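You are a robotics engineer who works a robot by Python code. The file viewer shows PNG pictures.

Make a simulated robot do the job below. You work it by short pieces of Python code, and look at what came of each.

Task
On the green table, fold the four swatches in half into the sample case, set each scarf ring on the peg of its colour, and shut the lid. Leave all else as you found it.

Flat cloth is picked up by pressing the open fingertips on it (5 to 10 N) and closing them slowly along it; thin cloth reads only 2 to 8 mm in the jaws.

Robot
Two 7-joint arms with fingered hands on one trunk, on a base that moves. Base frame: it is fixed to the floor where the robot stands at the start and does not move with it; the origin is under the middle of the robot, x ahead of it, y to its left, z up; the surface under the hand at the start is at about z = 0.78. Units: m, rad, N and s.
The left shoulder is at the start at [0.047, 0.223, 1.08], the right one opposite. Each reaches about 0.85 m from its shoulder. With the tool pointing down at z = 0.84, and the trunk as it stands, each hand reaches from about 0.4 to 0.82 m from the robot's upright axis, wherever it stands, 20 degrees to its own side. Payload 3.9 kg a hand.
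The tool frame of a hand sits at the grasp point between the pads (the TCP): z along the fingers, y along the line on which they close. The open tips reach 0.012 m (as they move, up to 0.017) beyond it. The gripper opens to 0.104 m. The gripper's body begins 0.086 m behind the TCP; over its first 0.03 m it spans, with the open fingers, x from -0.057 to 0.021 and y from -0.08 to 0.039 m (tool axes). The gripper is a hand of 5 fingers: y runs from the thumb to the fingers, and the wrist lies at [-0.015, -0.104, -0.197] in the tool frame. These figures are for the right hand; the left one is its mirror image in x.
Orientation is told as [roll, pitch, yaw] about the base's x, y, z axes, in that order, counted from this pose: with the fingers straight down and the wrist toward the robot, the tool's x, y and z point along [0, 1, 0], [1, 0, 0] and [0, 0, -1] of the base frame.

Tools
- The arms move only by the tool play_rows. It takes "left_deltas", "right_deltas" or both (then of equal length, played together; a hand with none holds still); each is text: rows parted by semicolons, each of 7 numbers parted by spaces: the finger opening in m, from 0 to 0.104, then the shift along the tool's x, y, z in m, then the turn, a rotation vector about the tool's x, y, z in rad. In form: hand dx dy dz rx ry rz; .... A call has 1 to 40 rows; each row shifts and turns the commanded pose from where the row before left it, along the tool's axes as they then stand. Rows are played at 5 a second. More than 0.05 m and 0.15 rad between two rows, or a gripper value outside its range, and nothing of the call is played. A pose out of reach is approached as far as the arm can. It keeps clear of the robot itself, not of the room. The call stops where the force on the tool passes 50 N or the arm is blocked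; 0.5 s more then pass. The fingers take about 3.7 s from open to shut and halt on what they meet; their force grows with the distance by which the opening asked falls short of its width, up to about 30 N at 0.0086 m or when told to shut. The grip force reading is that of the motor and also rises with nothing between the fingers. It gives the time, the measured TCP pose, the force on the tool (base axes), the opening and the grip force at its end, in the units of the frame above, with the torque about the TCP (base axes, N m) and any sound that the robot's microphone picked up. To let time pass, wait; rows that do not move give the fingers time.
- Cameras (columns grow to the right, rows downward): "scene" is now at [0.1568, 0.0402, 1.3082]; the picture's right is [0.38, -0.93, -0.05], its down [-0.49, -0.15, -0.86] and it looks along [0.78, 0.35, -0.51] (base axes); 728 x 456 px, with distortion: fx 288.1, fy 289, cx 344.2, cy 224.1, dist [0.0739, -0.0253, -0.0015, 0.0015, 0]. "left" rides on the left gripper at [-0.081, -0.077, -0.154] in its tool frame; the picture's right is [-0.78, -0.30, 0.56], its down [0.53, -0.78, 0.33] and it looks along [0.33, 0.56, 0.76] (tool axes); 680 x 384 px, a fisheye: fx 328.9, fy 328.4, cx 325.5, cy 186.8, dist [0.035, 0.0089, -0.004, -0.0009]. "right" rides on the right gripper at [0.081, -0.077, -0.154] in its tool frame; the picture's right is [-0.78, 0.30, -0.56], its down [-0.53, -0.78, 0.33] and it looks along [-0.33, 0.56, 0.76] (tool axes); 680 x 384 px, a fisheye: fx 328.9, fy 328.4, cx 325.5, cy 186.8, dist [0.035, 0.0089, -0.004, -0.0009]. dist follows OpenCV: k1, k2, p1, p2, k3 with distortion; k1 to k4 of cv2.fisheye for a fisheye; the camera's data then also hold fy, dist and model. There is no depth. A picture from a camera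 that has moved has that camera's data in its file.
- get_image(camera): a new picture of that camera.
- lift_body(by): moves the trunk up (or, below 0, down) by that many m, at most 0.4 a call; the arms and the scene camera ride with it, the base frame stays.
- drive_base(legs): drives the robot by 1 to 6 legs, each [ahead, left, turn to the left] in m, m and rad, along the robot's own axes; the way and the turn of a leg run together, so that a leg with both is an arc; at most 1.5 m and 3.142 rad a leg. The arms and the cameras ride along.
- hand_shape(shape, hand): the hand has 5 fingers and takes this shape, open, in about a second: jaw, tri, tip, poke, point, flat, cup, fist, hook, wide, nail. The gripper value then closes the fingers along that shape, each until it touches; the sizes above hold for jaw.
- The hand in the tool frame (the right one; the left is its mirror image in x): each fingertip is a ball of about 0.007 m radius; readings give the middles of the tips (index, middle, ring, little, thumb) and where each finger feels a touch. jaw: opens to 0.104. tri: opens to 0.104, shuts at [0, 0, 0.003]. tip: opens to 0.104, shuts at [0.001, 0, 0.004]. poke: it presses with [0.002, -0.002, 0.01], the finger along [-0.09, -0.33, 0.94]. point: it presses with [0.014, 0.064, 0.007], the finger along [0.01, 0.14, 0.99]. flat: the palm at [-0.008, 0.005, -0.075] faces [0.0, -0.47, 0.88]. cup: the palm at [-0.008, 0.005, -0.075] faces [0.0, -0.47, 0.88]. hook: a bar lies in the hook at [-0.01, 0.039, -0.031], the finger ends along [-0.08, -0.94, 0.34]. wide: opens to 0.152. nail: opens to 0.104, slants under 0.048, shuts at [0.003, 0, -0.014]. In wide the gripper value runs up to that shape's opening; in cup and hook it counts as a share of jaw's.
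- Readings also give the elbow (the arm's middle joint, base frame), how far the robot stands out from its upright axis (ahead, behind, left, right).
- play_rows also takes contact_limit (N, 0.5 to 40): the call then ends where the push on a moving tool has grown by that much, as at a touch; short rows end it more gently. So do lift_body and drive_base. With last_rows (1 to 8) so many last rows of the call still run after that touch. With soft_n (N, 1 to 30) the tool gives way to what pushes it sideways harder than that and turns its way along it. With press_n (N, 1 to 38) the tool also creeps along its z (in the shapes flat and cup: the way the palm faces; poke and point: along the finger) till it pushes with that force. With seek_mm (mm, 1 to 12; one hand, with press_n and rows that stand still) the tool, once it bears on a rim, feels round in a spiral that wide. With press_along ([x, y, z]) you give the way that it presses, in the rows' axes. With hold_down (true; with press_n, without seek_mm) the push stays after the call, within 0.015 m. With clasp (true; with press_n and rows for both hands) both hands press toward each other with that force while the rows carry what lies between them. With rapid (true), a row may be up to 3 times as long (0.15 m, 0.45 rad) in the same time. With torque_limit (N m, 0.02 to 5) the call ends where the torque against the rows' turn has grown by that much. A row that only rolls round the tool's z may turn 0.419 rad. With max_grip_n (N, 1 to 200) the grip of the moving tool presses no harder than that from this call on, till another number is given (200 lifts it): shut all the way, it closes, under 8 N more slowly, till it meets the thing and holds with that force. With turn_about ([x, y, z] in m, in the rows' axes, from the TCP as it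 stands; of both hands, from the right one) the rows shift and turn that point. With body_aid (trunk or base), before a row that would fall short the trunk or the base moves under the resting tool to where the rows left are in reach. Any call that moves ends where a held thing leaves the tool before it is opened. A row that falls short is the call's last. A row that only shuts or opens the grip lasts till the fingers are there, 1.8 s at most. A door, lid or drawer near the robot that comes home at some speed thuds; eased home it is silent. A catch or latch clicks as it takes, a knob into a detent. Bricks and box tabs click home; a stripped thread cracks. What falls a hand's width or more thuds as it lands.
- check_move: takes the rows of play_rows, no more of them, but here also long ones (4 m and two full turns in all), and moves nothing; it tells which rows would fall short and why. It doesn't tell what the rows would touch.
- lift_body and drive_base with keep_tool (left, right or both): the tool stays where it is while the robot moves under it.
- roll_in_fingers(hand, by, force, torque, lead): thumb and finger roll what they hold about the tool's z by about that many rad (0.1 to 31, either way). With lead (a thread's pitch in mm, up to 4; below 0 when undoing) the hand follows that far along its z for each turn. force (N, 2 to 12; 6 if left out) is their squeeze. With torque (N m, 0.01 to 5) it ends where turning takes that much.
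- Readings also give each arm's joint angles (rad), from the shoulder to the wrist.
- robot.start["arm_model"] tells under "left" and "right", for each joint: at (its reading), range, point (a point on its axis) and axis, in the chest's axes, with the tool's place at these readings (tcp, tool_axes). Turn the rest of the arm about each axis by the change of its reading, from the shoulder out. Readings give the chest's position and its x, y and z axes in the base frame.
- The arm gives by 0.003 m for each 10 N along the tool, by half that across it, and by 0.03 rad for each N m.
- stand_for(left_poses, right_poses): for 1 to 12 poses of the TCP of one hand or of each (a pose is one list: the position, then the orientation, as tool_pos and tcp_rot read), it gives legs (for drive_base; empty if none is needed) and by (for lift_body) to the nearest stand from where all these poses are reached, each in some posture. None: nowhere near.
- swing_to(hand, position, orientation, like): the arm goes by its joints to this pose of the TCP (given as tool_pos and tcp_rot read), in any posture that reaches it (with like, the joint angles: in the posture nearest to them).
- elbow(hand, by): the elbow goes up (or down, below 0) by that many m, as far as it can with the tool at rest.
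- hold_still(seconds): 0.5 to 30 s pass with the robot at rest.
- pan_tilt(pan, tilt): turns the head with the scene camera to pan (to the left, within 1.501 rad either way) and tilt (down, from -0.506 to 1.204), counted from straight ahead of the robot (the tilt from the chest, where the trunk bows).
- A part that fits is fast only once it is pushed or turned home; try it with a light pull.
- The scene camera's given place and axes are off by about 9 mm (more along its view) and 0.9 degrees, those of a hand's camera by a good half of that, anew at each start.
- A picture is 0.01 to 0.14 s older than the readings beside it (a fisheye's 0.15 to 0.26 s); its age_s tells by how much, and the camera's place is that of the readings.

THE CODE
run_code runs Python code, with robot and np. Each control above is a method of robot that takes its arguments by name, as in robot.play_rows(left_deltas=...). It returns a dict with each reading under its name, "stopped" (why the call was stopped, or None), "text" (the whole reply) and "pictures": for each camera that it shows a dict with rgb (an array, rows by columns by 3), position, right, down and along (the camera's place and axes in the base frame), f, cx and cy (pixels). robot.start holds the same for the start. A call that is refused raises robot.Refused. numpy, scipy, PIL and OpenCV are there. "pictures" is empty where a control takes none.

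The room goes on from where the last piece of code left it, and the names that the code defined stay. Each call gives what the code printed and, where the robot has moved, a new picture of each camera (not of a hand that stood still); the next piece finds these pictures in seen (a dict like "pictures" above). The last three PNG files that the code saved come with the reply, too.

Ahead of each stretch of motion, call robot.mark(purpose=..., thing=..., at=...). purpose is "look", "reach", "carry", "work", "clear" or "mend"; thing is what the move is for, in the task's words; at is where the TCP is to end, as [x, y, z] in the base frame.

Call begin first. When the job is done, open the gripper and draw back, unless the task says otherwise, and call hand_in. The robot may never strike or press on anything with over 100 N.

Request:
begin()

```text
The code runs in /workdir/runs/start0.
t: 0.0
left_tool_pos: [0.5818, 0.2244, 1.0246]
left_tcp_rot: [0.0, 0.002, 0.002]
left_force: [0.0, 0.0, 0.0]
left_ft_torque: [0.0, 0.0, 0.0]
left_grip_width: 0.1036
left_gripper_force: 0.1
left_shape: jaw
left_fingertips: [[-0.0057, 0.058, 0.003], [0.011, 0.0591, 0.0049], [0.0276, 0.0604, -0.0001], [0.0436, 0.0574, -0.0191], [0.0002, -0.0586, 0.002]]
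left_joint angles: [1.293, 0.396, -0.367, 1.676, 0.571, -2.009, 0.421]
left_elbow: [0.335, 0.343, 0.976]
right_tool_pos: [0.4366, -0.0123, 1.1357]
right_tcp_rot: [0.0, 0.004, 0.002]
right_force: [0.0, 0.0, 0.0]
right_ft_torque: [0.0, 0.0, 0.0]
right_grip_width: 0.1036
right_gripper_force: 0.1
right_shape: jaw
right_fingertips: [[0.0064, 0.0585, 0.0027], [-0.0113, 0.0591, 0.0038], [-0.0278, 0.0592, 0.0002], [-0.0434, 0.0576, -0.0193], [-0.0003, -0.0587, 0.0018]]
right_joint angles: [2.342, 0.368, -1.463, 1.784, -1.552, 1.676, -1.726]
right_elbow: [0.297, -0.322, 1.269]
trunk travel left (down, up): [-0.201, 0.19]
robot x, y, heading: [-0.0012, 0.0006, 0.0]
stands out: [0.66, 0.41, 0.42, 0.38]
chest position: [0.0098, 0.0007, 1.0846]
chest axes: [[0.9913, -0.0001, -0.1316], [0.0, 1.0, -0.0006], [0.1316, 0.0006, 0.9913]]
head pan, tilt: [0.387, 0.419]
at 0 s; pictures: scene, right, left
```

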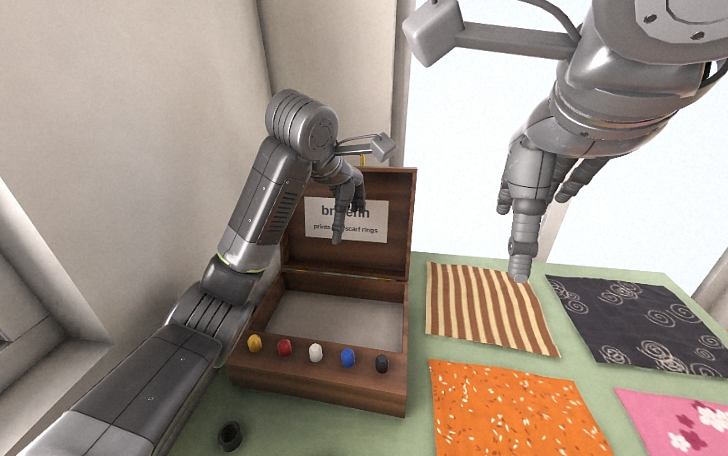

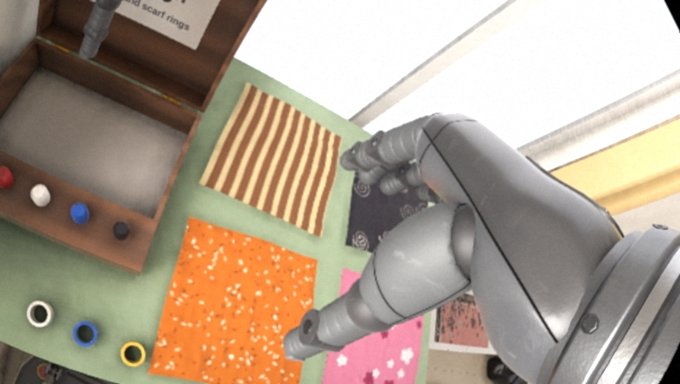

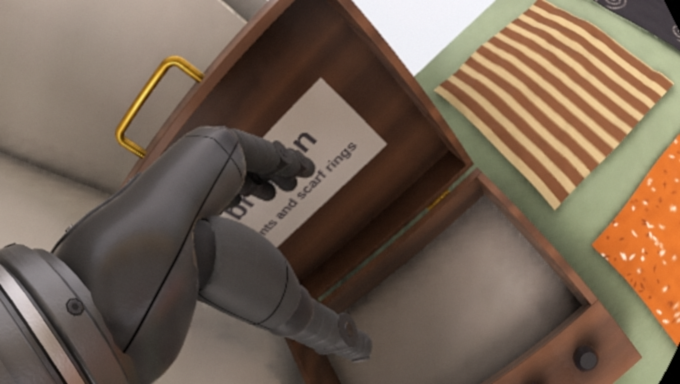

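```python
import json, cv2
from PIL import Image
s=robot.start
for k,v in s.items():
    if k not in('pictures','text'): print(k, v)
for k,p in s['pictures'].items():
    print(k,{a:b for a,b in p.items() if a!='rgb'})
print([m for m in dir(robot) if not m.startswith('_')])
```

```text
stopped None
t 0.0
left_tool_pos [0.5818, 0.2244, 1.0246]
left_tcp_rot [0.0, 0.002, 0.002]
left_force [0.0, 0.0, 0.0]
left_ft_torque [0.0, 0.0, 0.0]
left_grip_width 0.1036
left_gripper_force 0.1
left_shape jaw
left_fingertips [[-0.0057, 0.058, 0.003], [0.011, 0.0591, 0.0049], [0.0276, 0.0604, -0.0001], [0.0436, 0.0574, -0.0191], [0.0002, -0.0586, 0.002]]
left_joint angles [1.293, 0.396, -0.367, 1.676, 0.571, -2.009, 0.421]
left_elbow [0.335, 0.343, 0.976]
right_tool_pos [0.4366, -0.0123, 1.1357]
right_tcp_rot [0.0, 0.004, 0.002]
right_force [0.0, 0.0, 0.0]
right_ft_torque [0.0, 0.0, 0.0]
right_grip_width 0.1036
right_gripper_force 0.1
right_shape jaw
right_fingertips [[0.0064, 0.0585, 0.0027], [-0.0113, 0.0591, 0.0038], [-0.0278, 0.0592, 0.0002], [-0.0434, 0.0576, -0.0193], [-0.0003, -0.0587, 0.0018]]
right_joint angles [2.342, 0.368, -1.463, 1.784, -1.552, 1.676, -1.726]
right_elbow [0.297, -0.322, 1.269]
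trunk travel left (down, up) [-0.201, 0.19]
robot x, y, heading [-0.0012, 0.0006, 0.0]
stands out [0.66, 0.41, 0.42, 0.38]
chest position [0.0098, 0.0007, 1.0846]
chest axes [[0.9913, -0.0001, -0.1316], [0.0, 1.0, -0.0006], [0.1316, 0.0006, 0.9913]]
head pan, tilt [0.387, 0.419]
arm_model {'left': {'at': [1.29329, 0.39689, -0.36634, 1.67604, 0.57125, -2.0087, 0.42028], 'range': [[-1.15192, 2.96706], [-0.40143, 2.56563], [-2.56563, 2.56563], [0.03491, 2.51327], [-2.86234, 2.86234], [-2.00713, 2.00713], [-3.00197, 3.00197]], 'point': [[0.0376, 0.1529, 0.0005], [0.0376, 0.2224, 0.0005], [0.1249, 0.2604, -0.0241], [0.3361, 0.3425, -0.0643], [0.3828, 0.3137, 0.0179], [0.4428, 0.2377, 0.1993], [0.4814, 0.2378, 0.1601]], 'axis': [[0.0001, -1.0, -0.0006], [0.2719, -0.0006, 0.9623], [-0.8875, -0.3868, 0.2505], [0.25, -0.8608, -0.4434], [-0.2917, 0.3696, -0.8822], [-0.2888, -0.9133, -0.2872], [-0.7021, -0.0019, 0.7121]], 'slides': [False, False, False, False, False, False, False], 'tcp': [0.5724, 0.2231, 0.0176], 'tool_axes': [[-0.0019, 1.0, 0.0009], [0.9912, 0.0018, 0.1321], [0.1321, 0.0011, -0.9912]]}, 'right': {'at': [2.34241, 0.36739, -1.46259, 1.78303, -1.55125, 1.67534, -1.72578], 'range': [[-1.15192, 2.96706], [-0.40143, 2.56563], [-2.56563, 2.56563], [0.03491, 2.51327], [-2.86234, 2.86234], [-2.00713, 2.00713], [-3.00197, 3.00197]], 'point': [[0.0377, -0.1542, 0.0003], [0.0377, -0.2237, 0.0003], [0.1033, -0.2591, 0.0643], [0.26, -0.323, 0.2204], [0.2772, -0.231, 0.2522], [0.2845, -0.029, 0.2898], [0.323, -0.0289, 0.2506]], 'axis': [[0.0001, -1.0, -0.0006], [0.6988, 0.0005, -0.7153], [0.6676, -0.3596, 0.652], [-0.7225, -0.1013, 0.6839], [0.0353, 0.9825, 0.1827], [-0.7045, 0.1541, -0.6927], [0.7012, 0.0012, -0.7129]], 'slides': [False, False, False, False, False, False, False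], 'tcp': [0.4138, -0.0137, 0.1079], 'tool_axes': [[-0.001, 1.0, 0.0006], [0.9914, 0.0009, 0.131], [0.131, 0.0007, -0.9914]]}}
scene {'position': array([0.1568, 0.0402, 1.3082]), 'right': array([ 0.3753, -0.9256, -0.0492]), 'down': array([-0.4932, -0.1545, -0.8561]), 'along': array([ 0.7848,  0.3456, -0.5145]), 'f': 288.1, 'cx': 344.2, 'cy': 224.1, 'fy': 289.0, 'dist': array([ 0.0739, -0.0253, -0.0015,  0.0015,  0.    ]), 'model': 'radial', 'age_s': 0.032}
right {'position': array([0.3593, 0.0691, 1.2906]), 'right': array([ 0.2987, -0.7755,  0.5564]), 'down': array([-0.7764, -0.5364, -0.3309]), 'along': array([ 0.5551, -0.333 , -0.7623]), 'f': 328.9, 'cx': 325.5, 'cy': 186.8, 'fy': 328.4, 'dist': array([ 0.035 ,  0.0089, -0.004 , -0.0009]), 'model': 'fisheye', 'age_s': 0.206}
left {'position': array([0.5042, 0.143 , 1.1787]), 'right': array([-0.2942, -0.7769, -0.5566]), 'down': array([-0.7786,  0.5326, -0.3318]), 'along': array([ 0.5542,  0.3358, -0.7616]), 'f': 328.9, 'cx': 325.5, 'cy': 186.8, 'fy': 328.4, 'dist': array([ 0.035 ,  0.0089, -0.004 , -0.0009]), 'model': 'fisheye', 'age_s': 0.227}
['Refused', 'start']
at 0 s; pictures: none, as the robot has not moved
```

```python
from scipy.spatial.transform import Rotation as Rot
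np.set_printoptions(precision=4,suppress=True,linewidth=160)
def camR(p): return np.array([p['right'],p['down'],p['along']],float)  # world->cam rows
def camK(p): return np.array([[p['f'],0,p['cx']],[0,p.get('fy',p['f']),p['cy']],[0,0,1.]])
def proj(p,P):
    P=np.atleast_2d(np.array(P,float))
    Q=(P-np.array(p['position']))@camR(p).T
    d=np.array(p['dist'],float)
    if p['model']=='fisheye':
        r=np.hypot(Q[:,0],Q[:,1]); th=np.arctan2(r,Q[:,2])
        td=th*(1+d[0]*th**2+d[1]*th**4+d[2]*th**6+d[3]*th**8)
        x=Q[:,0]/np.maximum(r,1e-9)*td; y=Q[:,1]/np.maximum(r,1e-9)*td
        bad=th>1.45
    else:
        z=np.maximum(Q[:,2],1e-6)
        a=Q[:,0]/z;b=Q[:,1]/z;r2=a*a+b*b
        k=1+d[0]*r2+d[1]*r2**2+d[4]*r2**3
        x=a*k+2*d[2]*a*b+d[3]*(r2+2*a*a); y=b*k+d[2]*(r2+2*b*b)+2*d[3]*a*b
        bad=(Q[:,2]<=0)|(r2>3.0)
    uv=np.stack([p['f']*x+p['cx'],p.get('fy',p['f'])*y+p['cy']],1)
    uv[bad]=-1e4
    return uv
def ray(p,uv):
    uv=np.atleast_2d(np.array(uv,float)); d=np.array(p['dist'],float)
    if p['model']=='fisheye':
        x=(uv[:,0]-p['cx'])/p['f']; y=(uv[:,1]-p['cy'])/p['fy']
        td=np.hypot(x,y); th=td.copy()
        for _ in range(20):
            th=td/(1+d[0]*th**2+d[1]*th**4+d[2]*th**6+d[3]*th**8)
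        s=np.sin(th)/np.maximum(td,1e-9)
        v=np.stack([x*s,y*s,np.cos(th)],1)
    else:
        n=cv2.undistortPointsIter(uv.reshape(-1,1,2),camK(p),d,None,None,(cv2.TERM_CRITERIA_COUNT|cv2.TERM_CRITERIA_EPS,50,1e-9)).reshape(-1,2)
        v=np.c_[n,np.ones(len(n))]; v/=np.linalg.norm(v,axis=1)[:,None]
    return v@camR(p)
def onz(p,uv,z):
    v=ray(p,uv); o=np.array(p['position'])
    t=(z-o[2])/v[:,2]
    return o+v*t[:,None]
def tri(obs):
    A=np.zeros((3,3));b=np.zeros(3);L=[]
    for p,uv in obs:
        v=ray(p,uv)[0];o=np.array(p['position']);M=np.eye(3)-np.outer(v,v);A+=M;b+=M@o;L.append((M,o))
    X=np.linalg.solve(A,b)
    return X,[round(float(np.linalg.norm(M@(X-o))),4) for M,o in L]
def top(p,z,xr,yr,res=0.001,grid=0.05,name=None):
    xs=np.arange(xr[1],xr[0],-res); ys=np.arange(yr[1],yr[0],-res)
    X,Y=np.meshgrid(xs,ys,indexing='ij')
    uv=proj(p,np.c_[X.ravel(),Y.ravel(),np.full(X.size,z)]).reshape(len(xs),len(ys),2).astype(np.float32)
    im=cv2.remap(np.ascontiguousarray(p['rgb']),uv[...,0],uv[...,1],cv2.INTER_CUBIC)
    if grid:
        ov=im.copy()
        for gx in np.arange(np.ceil(xr[0]/grid)*grid,xr[1],grid):
            r=int(round((xr[1]-gx)/res)); cv2.line(ov,(0,r),(len(ys),r),(0,255,255),1)
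        for gy in np.arange(np.ceil(yr[0]/grid)*grid,yr[1],grid):
            c=int(round((yr[1]-gy)/res)); cv2.line(ov,(c,0),(c,len(xs)),(0,255,255),1)
        im=cv2.addWeighted(im,0.7,ov,0.3,0)
        for gx in np.arange(np.ceil(xr[0]/grid)*grid,xr[1],grid):
            r=int(round((xr[1]-gx)/res)); cv2.putText(im,'%.2f'%gx,(2,r-2),0,0.4,(0,0,255),1)
        for gy in np.arange(np.ceil(yr[0]/grid)*grid,yr[1],grid):
            c=int(round((yr[1]-gy)/res)); cv2.putText(im,'%.2f'%gy,(c+1,12),0,0.4,(0,0,255),1)
    if name: Image.fromarray(im).save(name)
    return im
def crop(p,box,s,name,pts=None,step=None):
    im=p['rgb'] if isinstance(p,dict) else p
    x0,y0,x1,y1=box
    c=cv2.resize(np.ascontiguousarray(im[y0:y1,x0:x1]),None,fx=s,fy=s,interpolation=cv2.INTER_CUBIC)
    step=step or (20 if s>=3 else 50)
    for u in range((x0+step-1)//step*step,x1,step):
        X=int((u-x0+0.5)*s); cv2.line(c,(X,0),(X,8),(255,0,0),1); cv2.putText(c,str(u),(X+2,18),0,0.4,(255,0,0),1)
    for v in range((y0+step-1)//step*step,y1,step):
        Y=int((v-y0+0.5)*s); cv2.line(c,(0,Y),(8,Y),(255,0,0),1); cv2.putText(c,str(v),(10,Y+4),0,0.4,(255,0,0),1)
    if pts is not None:
        for u,v in np.atleast_2d(pts):
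            cv2.drawMarker(c,(int((u-x0+0.5)*s),int((v-y0+0.5)*s)),(0,255,0),cv2.MARKER_CROSS,10,1)
    Image.fromarray(c).save(name)
S0=robot.start['pictures']
robot.mark(purpose='look',thing='green table',at=[0.5818,0.2244,1.0246])
r=robot.pan_tilt(pan=0.0,tilt=0.85)
print(r['text'])
```

```text
t: 1.3
left_tool_pos: [0.5819, 0.2247, 1.0243]
left_tcp_rot: [0.0, 0.002, 0.002]
left_force: [0.0, 0.0, 0.0]
left_ft_torque: [0.0, 0.0, 0.0]
left_grip_width: 0.1036
left_gripper_force: 0.1
left_shape: jaw
left_fingertips: [[-0.0057, 0.058, 0.003], [0.011, 0.0591, 0.0049], [0.0276, 0.0604, -0.0001], [0.0436, 0.0574, -0.0191], [0.0002, -0.0586, 0.002]]
left_joint angles: [1.293, 0.398, -0.367, 1.676, 0.572, -2.009, 0.419]
left_elbow: [0.334, 0.343, 0.976]
right_tool_pos: [0.4369, -0.012, 1.1356]
right_tcp_rot: [-0.002, 0.004, 0.002]
right_force: [0.1, -0.1, 0.1]
right_ft_torque: [0.01, 0.02, 0.01]
right_grip_width: 0.1036
right_gripper_force: 0.1
right_shape: jaw
right_fingertips: [[0.0064, 0.0585, 0.0027], [-0.0113, 0.0591, 0.0038], [-0.0278, 0.0592, 0.0002], [-0.0434, 0.0576, -0.0193], [-0.0003, -0.0587, 0.0018]]
right_joint angles: [2.342, 0.367, -1.463, 1.78, -1.552, 1.676, -1.728]
right_elbow: [0.297, -0.322, 1.269]
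trunk travel left (down, up): [-0.201, 0.19]
robot x, y, heading: [-0.0012, 0.0006, 0.0]
stands out: [0.66, 0.41, 0.42, 0.38]
chest position: [0.0098, 0.0007, 1.0846]
chest axes: [[0.9913, -0.0001, -0.1315], [0.0, 1.0, -0.0006], [0.1315, 0.0006, 0.9913]]
head pan, tilt: [0.0, 0.85]
at 1 s; pictures: scene
```

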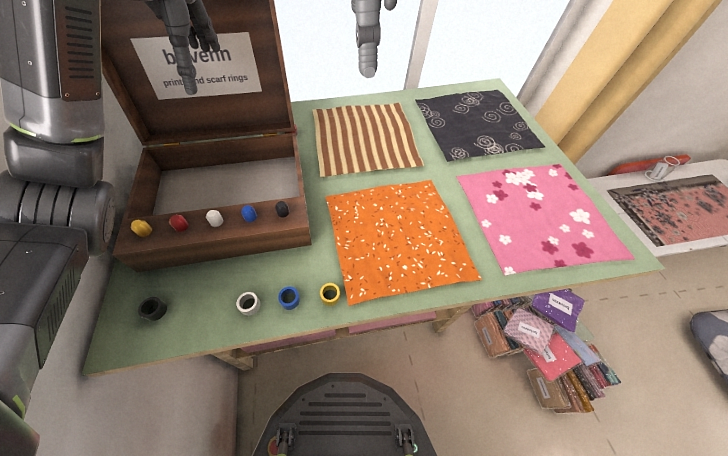

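```python
S1=seen['scene']
print({a:b for a,b in S1.items() if a!='rgb'})
top(S1,0.78,(0.2,0.9),(-0.65,0.5),res=0.001,name='a.png')
crop(S1,(70,110,400,390),3,'b.png')
crop(S0['right'],(0,0,340,384),3,'c.png')
```

```text
{'position': array([0.1417, 0.0009, 1.2681]), 'right': array([ 0.0009, -1.    ,  0.0005]), 'down': array([-0.8315, -0.001 , -0.5555]), 'along': array([ 0.5555,  0.0001, -0.8315]), 'f': 288.1, 'cx': 344.2, 'cy': 224.1, 'fy': 289.0, 'dist': array([ 0.0739, -0.0253, -0.0015,  0.0015,  0.    ]), 'model': 'radial', 'age_s': 0.052}
at 1 s; pictures: a.png, b.png, c.png
```

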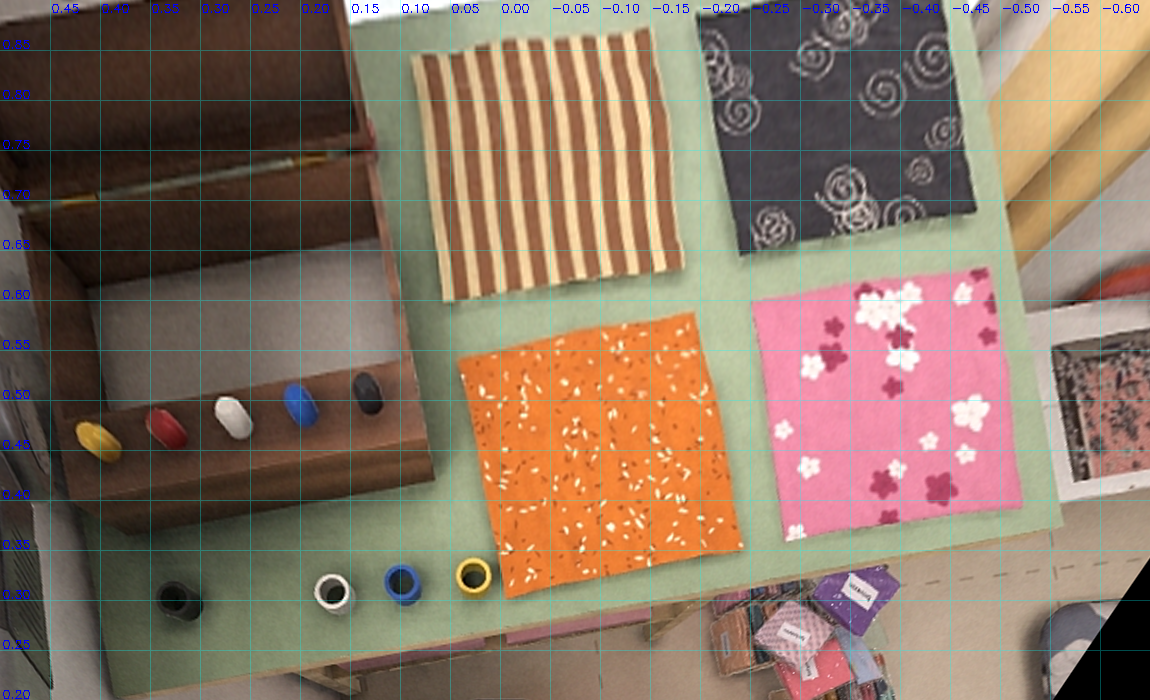

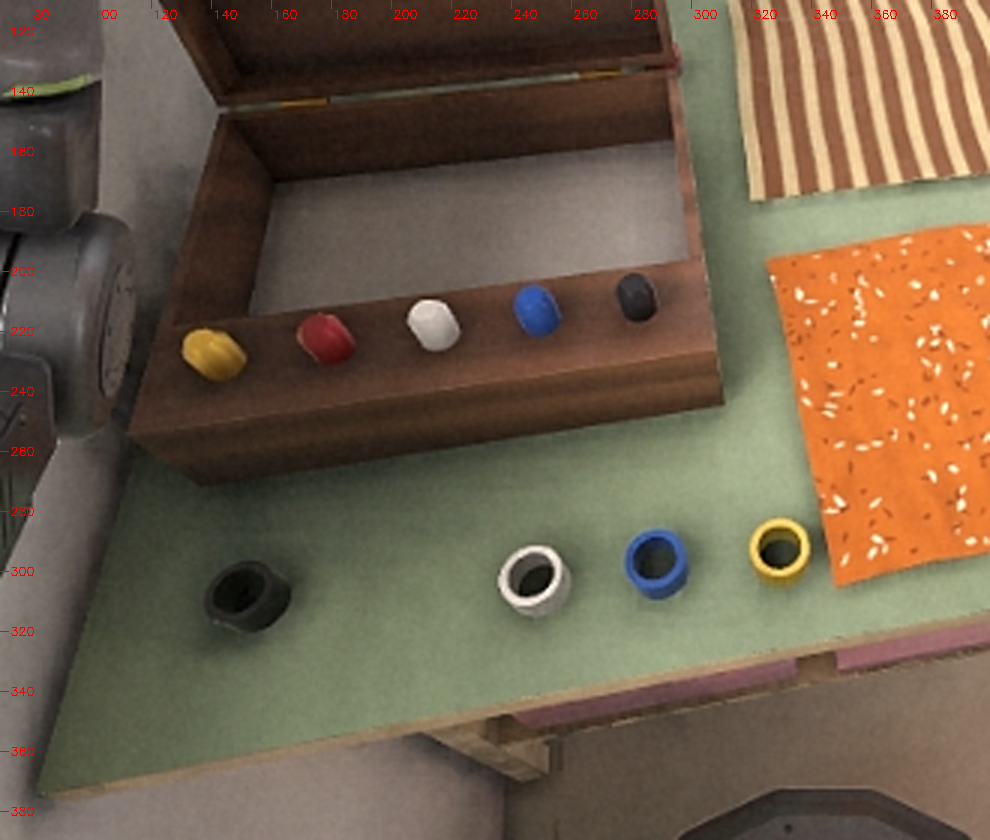

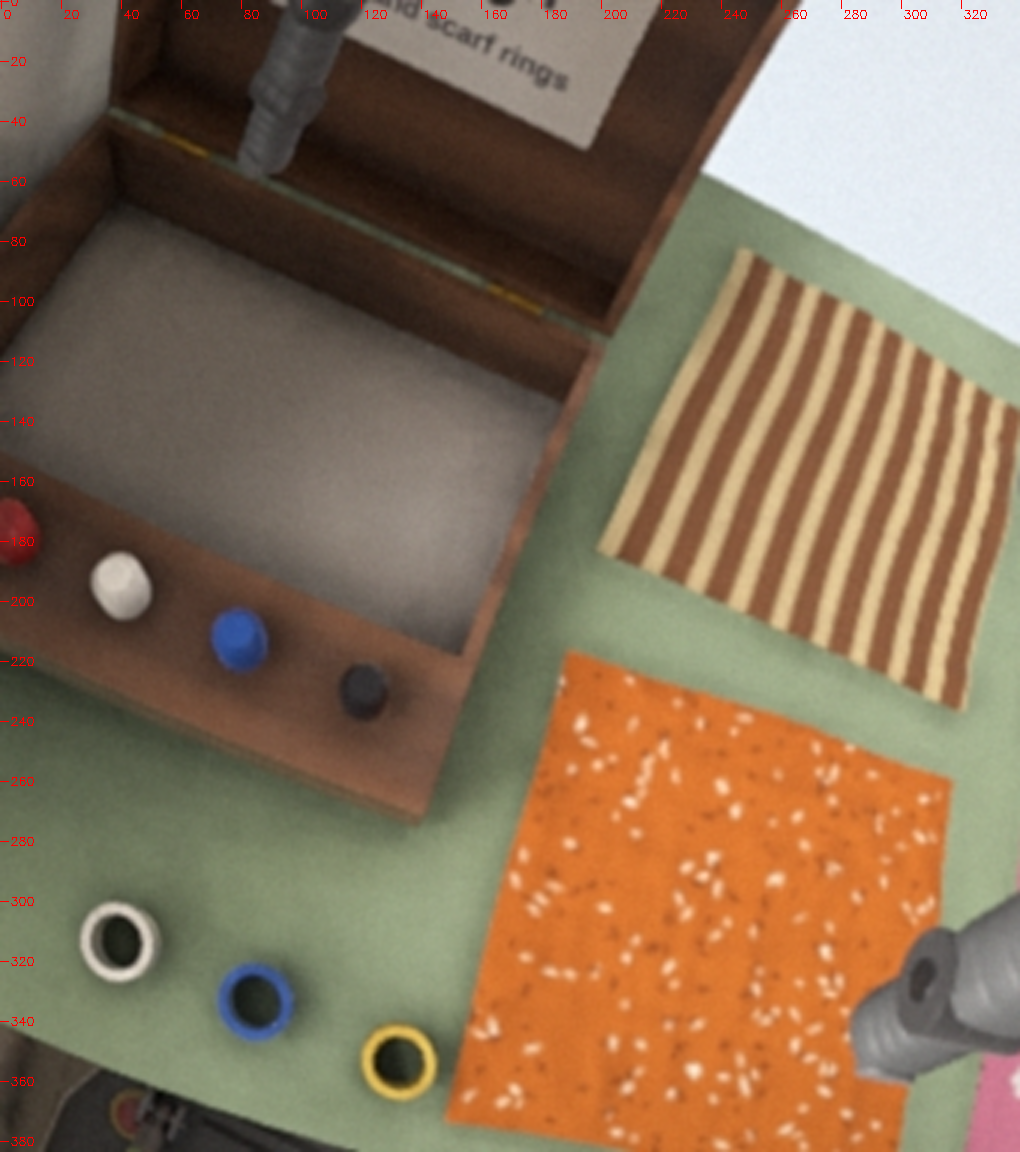

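```python
crop(S1,(260,90,340,170),10,'a.png',step=10)
crop(S0['scene'],(370,230,450,310),10,'b.png',step=10)
crop(S0['left'],(400,80,560,240),6,'c.png',step=10)
```

```text
at 1 s; pictures: a.png, b.png, c.png
```

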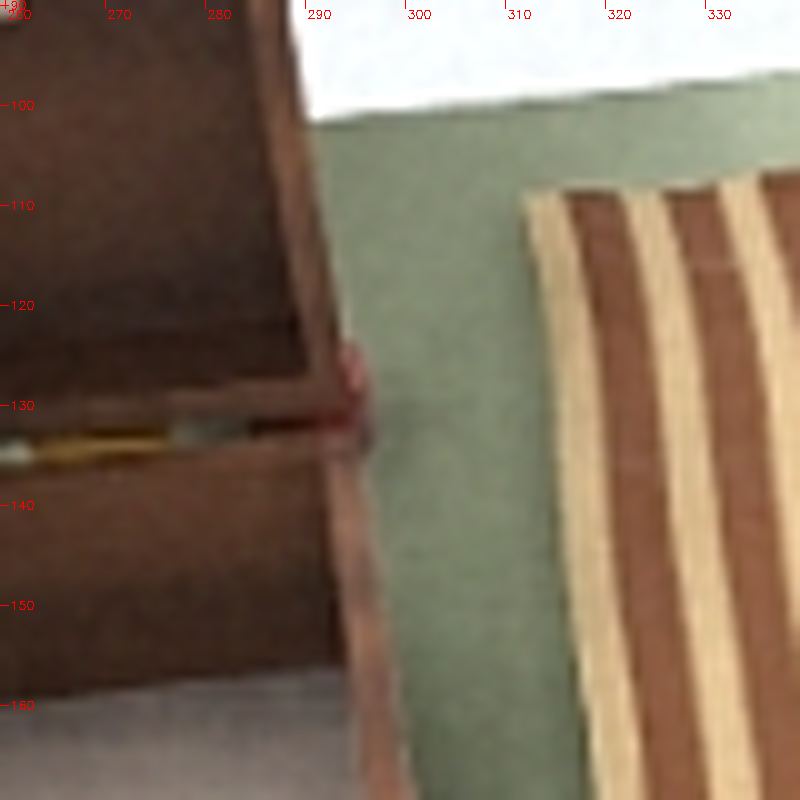

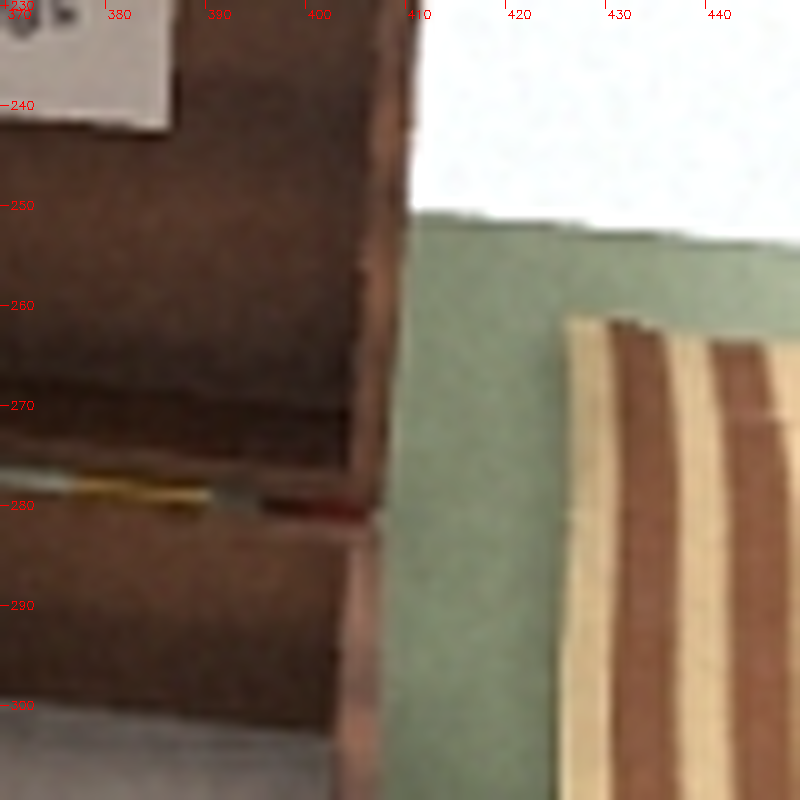

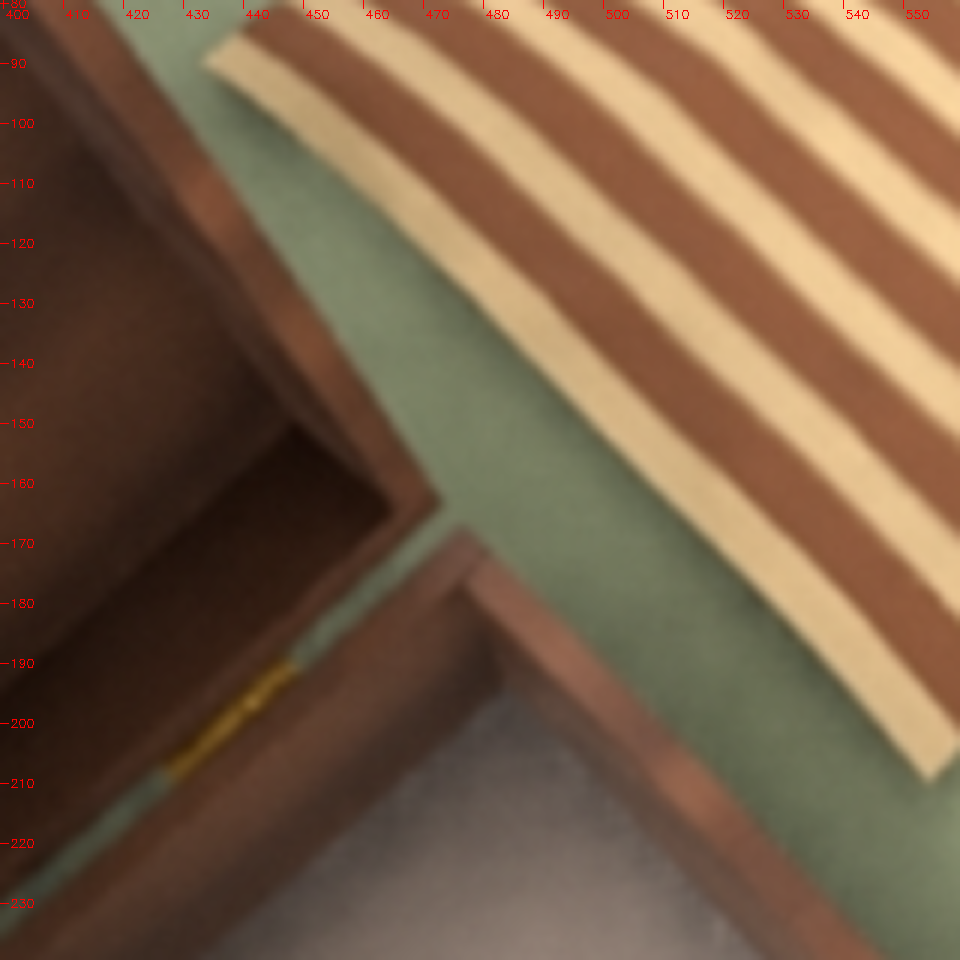

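```python
crop(S0['scene'],(200,140,460,456),4,'a.png')
crop(S0['left'],(380,0,680,384),3,'b.png')
crop(S0['left'],(90,0,420,384),3,'c.png')
```

```text
at 1 s; pictures: a.png, b.png, c.png
```

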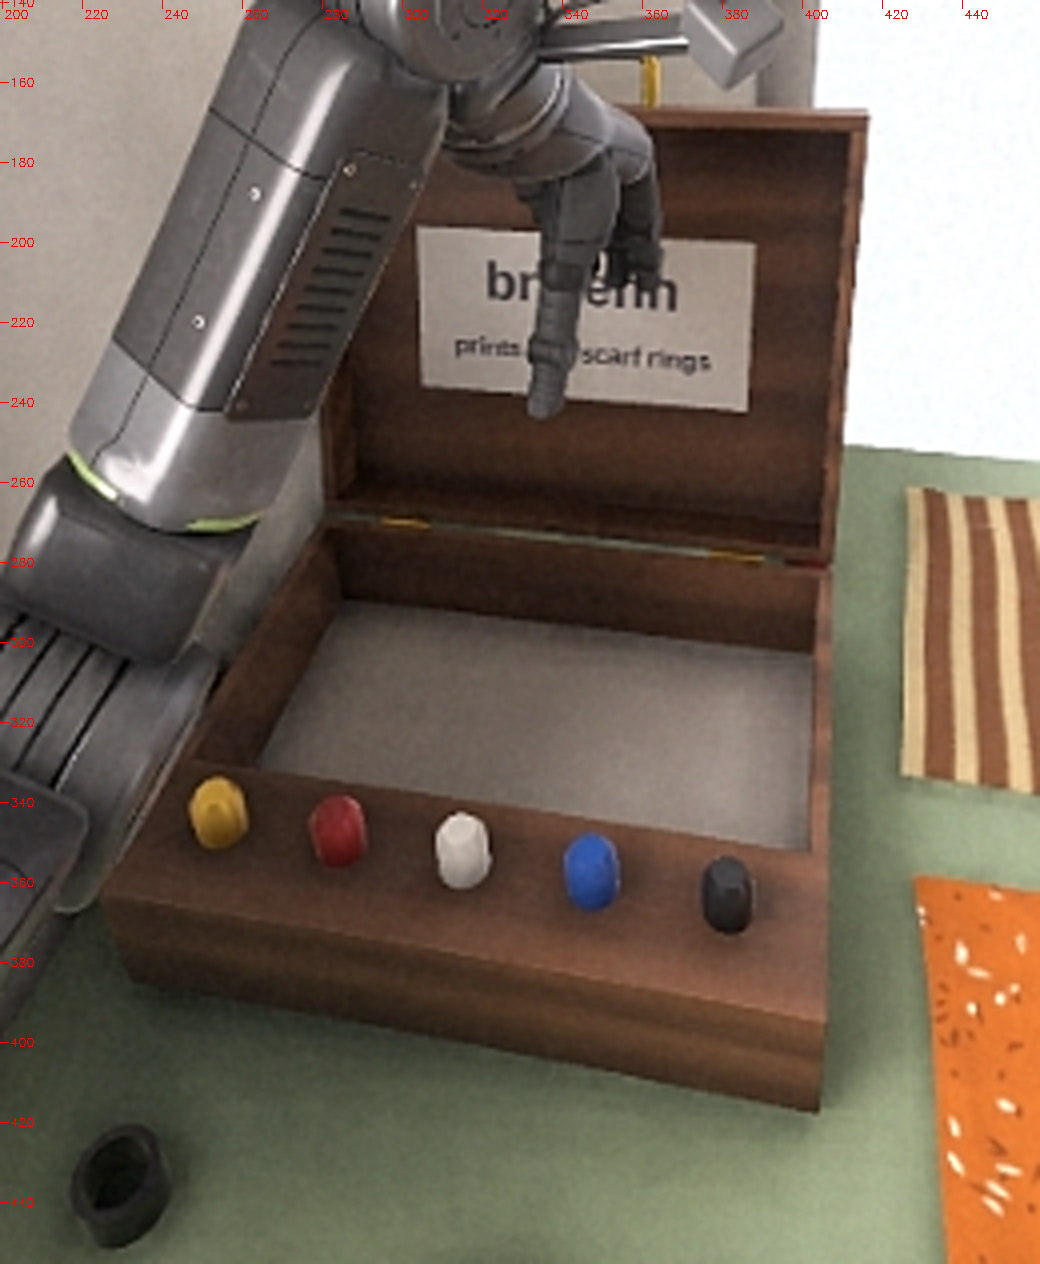

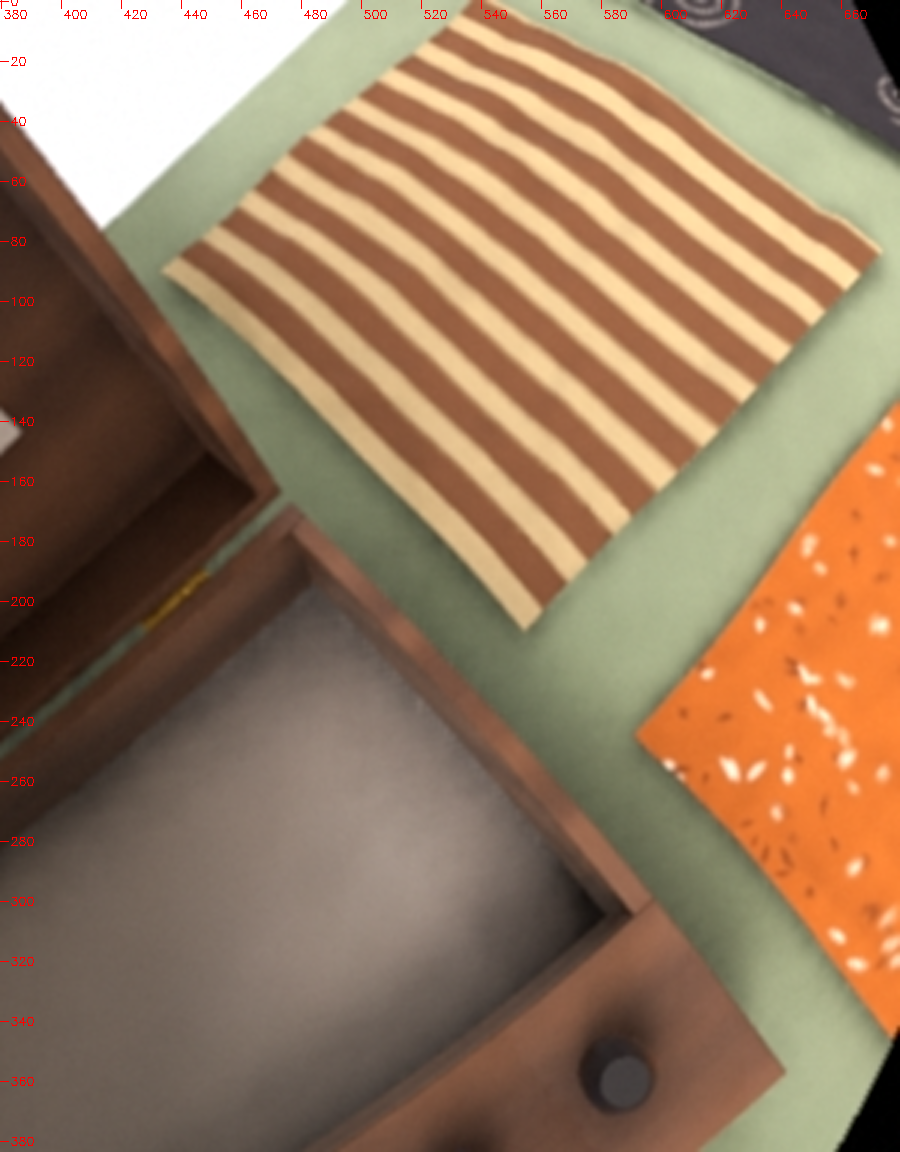

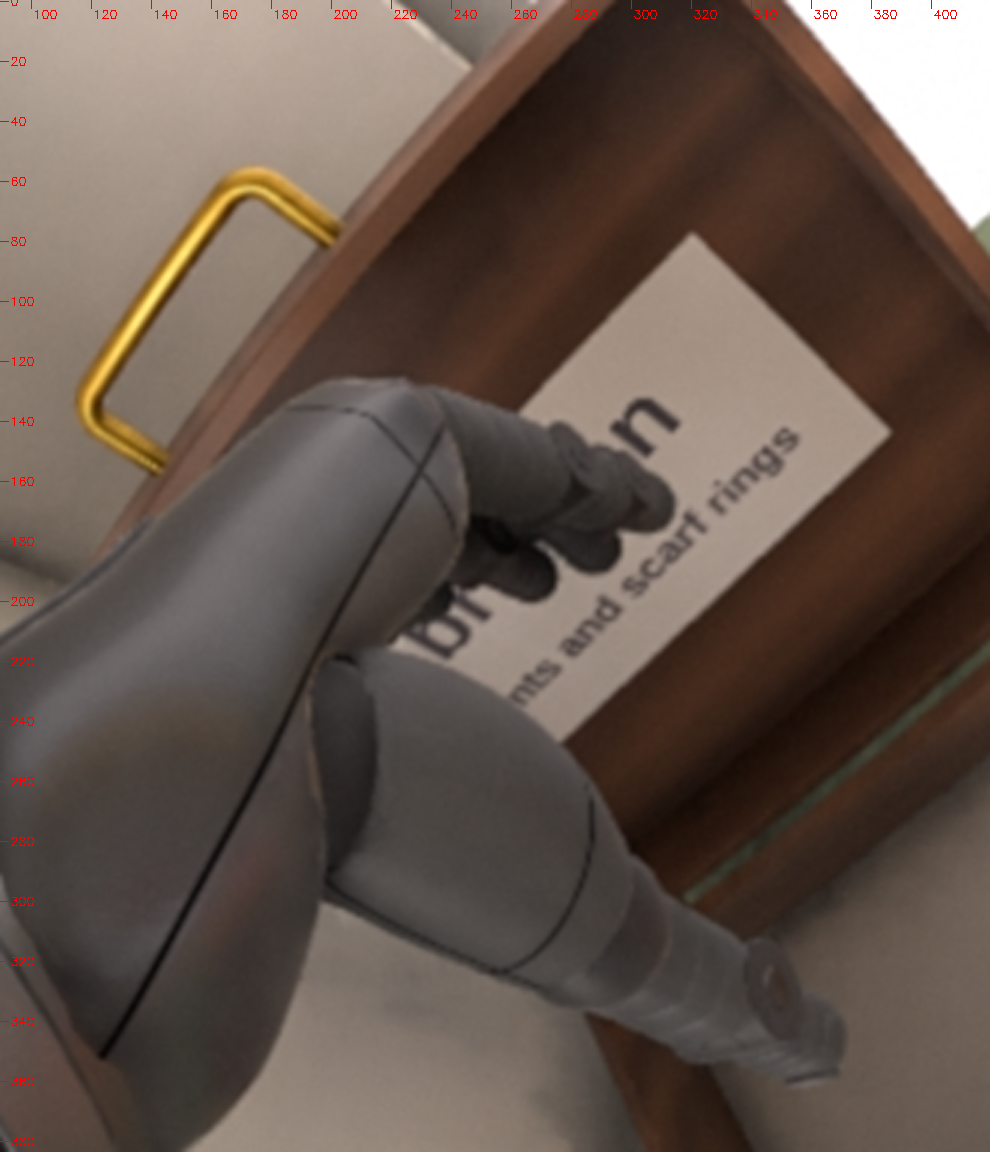

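```python
A0,R0,L0=S0['scene'],S0['right'],S0['left']
pts={
'str_nl':[(S1,(319.5,176)),(R0,(199,182.7)),(L0,(554.3,209.5)),(A0,(424.8,333))],
'str_fl':[(S1,(312,108.7)),(R0,(246.5,82)),(L0,(433,89.7)),(A0,(426,261))],
'str_nr':[(R0,(320.5,236)),(L0,(673,83))],
'or_fl':[(S1,(325,195.7)),(R0,(188.7,216.5)),(L0,(591,244.5)),(A0,(428.3,358.5))],
'or_nl':[(S1,(347.7,304.7)),(R0,(148,373))],
'case_brt':[(S1,(295,132.5)),(R0,(201,114)),(L0,(476.5,167)),(A0,(407,282))],
'case_frt':[(S1,(308.3,226.5)),(R0,(141,269)),(L0,(641.3,356.7)),(A0,(405.5,394.5))],
'case_frb':[(S1,(310.5,244.3)),(A0,(404,417.3))],
'case_flt':[(S1,(112.7,253)),(A0,(224.7,363.5))],
'case_blt':[(S1,(142.5,147.5)),(R0,(36,39.5)),(A0,(279,271.5))],
'floor_bl':[(S1,(160.5,170.3)),(R0,(40,66)),(A0,(284.5,289))],
'shelf_br':[(R0,(153.3,218)),(L0,(591,304.5)),(A0,(401.7,352)),(S1,(299,196.3))],
'label_br':[(R0,(194.7,49.7)),(L0,(386.5,143.5)),(A0,(386.2,242.2))],
'label_tr':[(L0,(320,76.5)),(A0,(388,200))],
'blackpeg':[(L0,(587.3,360.3)),(R0,(120.7,229)),(S1,(280.7,205.3)),(A0,(381.2,357.5))],
'ring_w':[(R0,(38.3,313.3)),(S1,(246.3,302))],
'ring_b':[(R0,(84.7,333.3)),(S1,(288,296.3))],
'ring_y':[(R0,(132.7,353.3)),(S1,(329.3,291.7))],
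'handle_r':[(L0,(172,57)),(A0,(362,153.5))],
}
for k,o in pts.items(): print(k,*tri(o))
```

```text
str_nl [0.5842 0.0605 0.794 ] [0.005, 0.0015, 0.0041, 0.0006]
str_fl [0.8268 0.0932 0.7905] [0.0062, 0.0027, 0.005, 0.0018]
str_nr [ 0.6184 -0.1716  0.7956] [0.0024, 0.0024]
or_fl [0.528  0.0465 0.7941] [0.0053, 0.0024, 0.0041, 0.0014]
or_nl [ 0.2943 -0.0025  0.8021] [0.0025, 0.0025]
case_brt [0.6546 0.1148 0.8549] [0.0071, 0.0046, 0.0041, 0.0017]
case_frt [0.4134 0.0688 0.8529] [0.006, 0.0027, 0.0035, 0.0016]
case_frb [0.43   0.0693 0.7618] [0.001, 0.001]
case_flt [0.3659 0.3746 0.8436] [0.0028, 0.0028]
case_blt [0.5946 0.409  0.8576] [0.0053, 0.0014, 0.0039]
floor_bl [0.5902 0.4021 0.8024] [0.0042, 0.0021, 0.0025]
shelf_br [0.479  0.089  0.8548] [0.0019, 0.0035, 0.0022, 0.0047]
label_br [0.6899 0.1769 0.9284] [0.0018, 0.0028, 0.0038]
label_tr [0.7022 0.1786 1.0284] [0.0036, 0.0036]
blackpeg [0.441  0.1148 0.8772] [0.0037, 0.0033, 0.0057, 0.0028]
ring_w [0.2952 0.1602 0.8139] [0.0035, 0.0035]
ring_b [0.3046 0.0951 0.8124] [0.0032, 0.0032]
ring_y [0.3114 0.028  0.8143] [0.0029, 0.0029]
handle_r [0.6802 0.2258 1.1293] [0.0041, 0.0041]
at 1 s; pictures: none, as the robot has not moved
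```

```python
print(onz(S1,[(238,380),(238,420),(238,455)],0.0))
crop(S1,(180,270,728,456),2,'a.png')
r=robot.pan_tilt(pan=0.8,tilt=0.85)
S2=robot.get_image(camera='scene')
print(S2.keys())
```

```text
[[0.2729 0.4072 0.    ]
 [0.1497 0.38   0.    ]
 [0.0547 0.359  0.    ]]
dict_keys(['stopped', 'text', 'taken', 'pictures'])
at 3 s; pictures: scene, a.png
```

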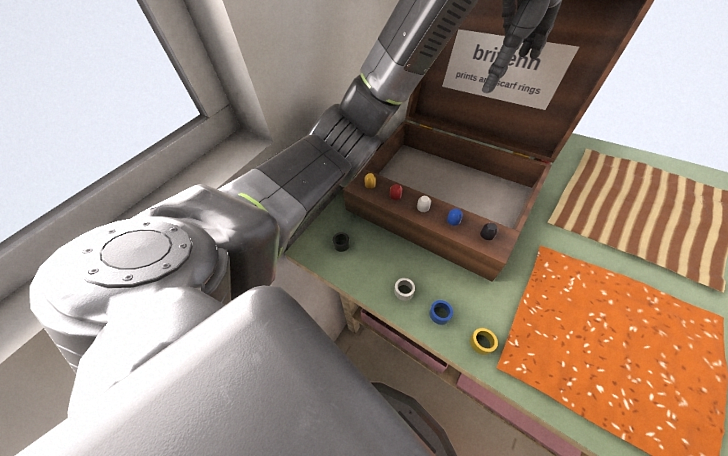

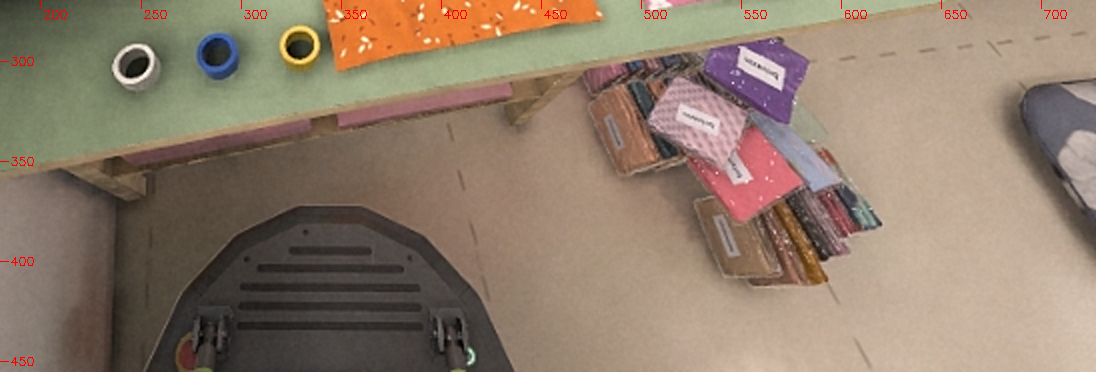

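```python
S2=S2['pictures']['scene']
r=robot.pan_tilt(pan=-0.55,tilt=0.9)
S3=robot.get_image(camera='scene')['pictures']['scene']
top(S3,0.0,(-0.5,1.1),(-1.5,0.6),res=0.002,grid=0.1,name='a.png')
top(S1,0.0,(-0.5,1.1),(-1.5,0.6),res=0.002,grid=0.1,name='b.png')
```

```text
at 5 s; pictures: scene, a.png, b.png
```

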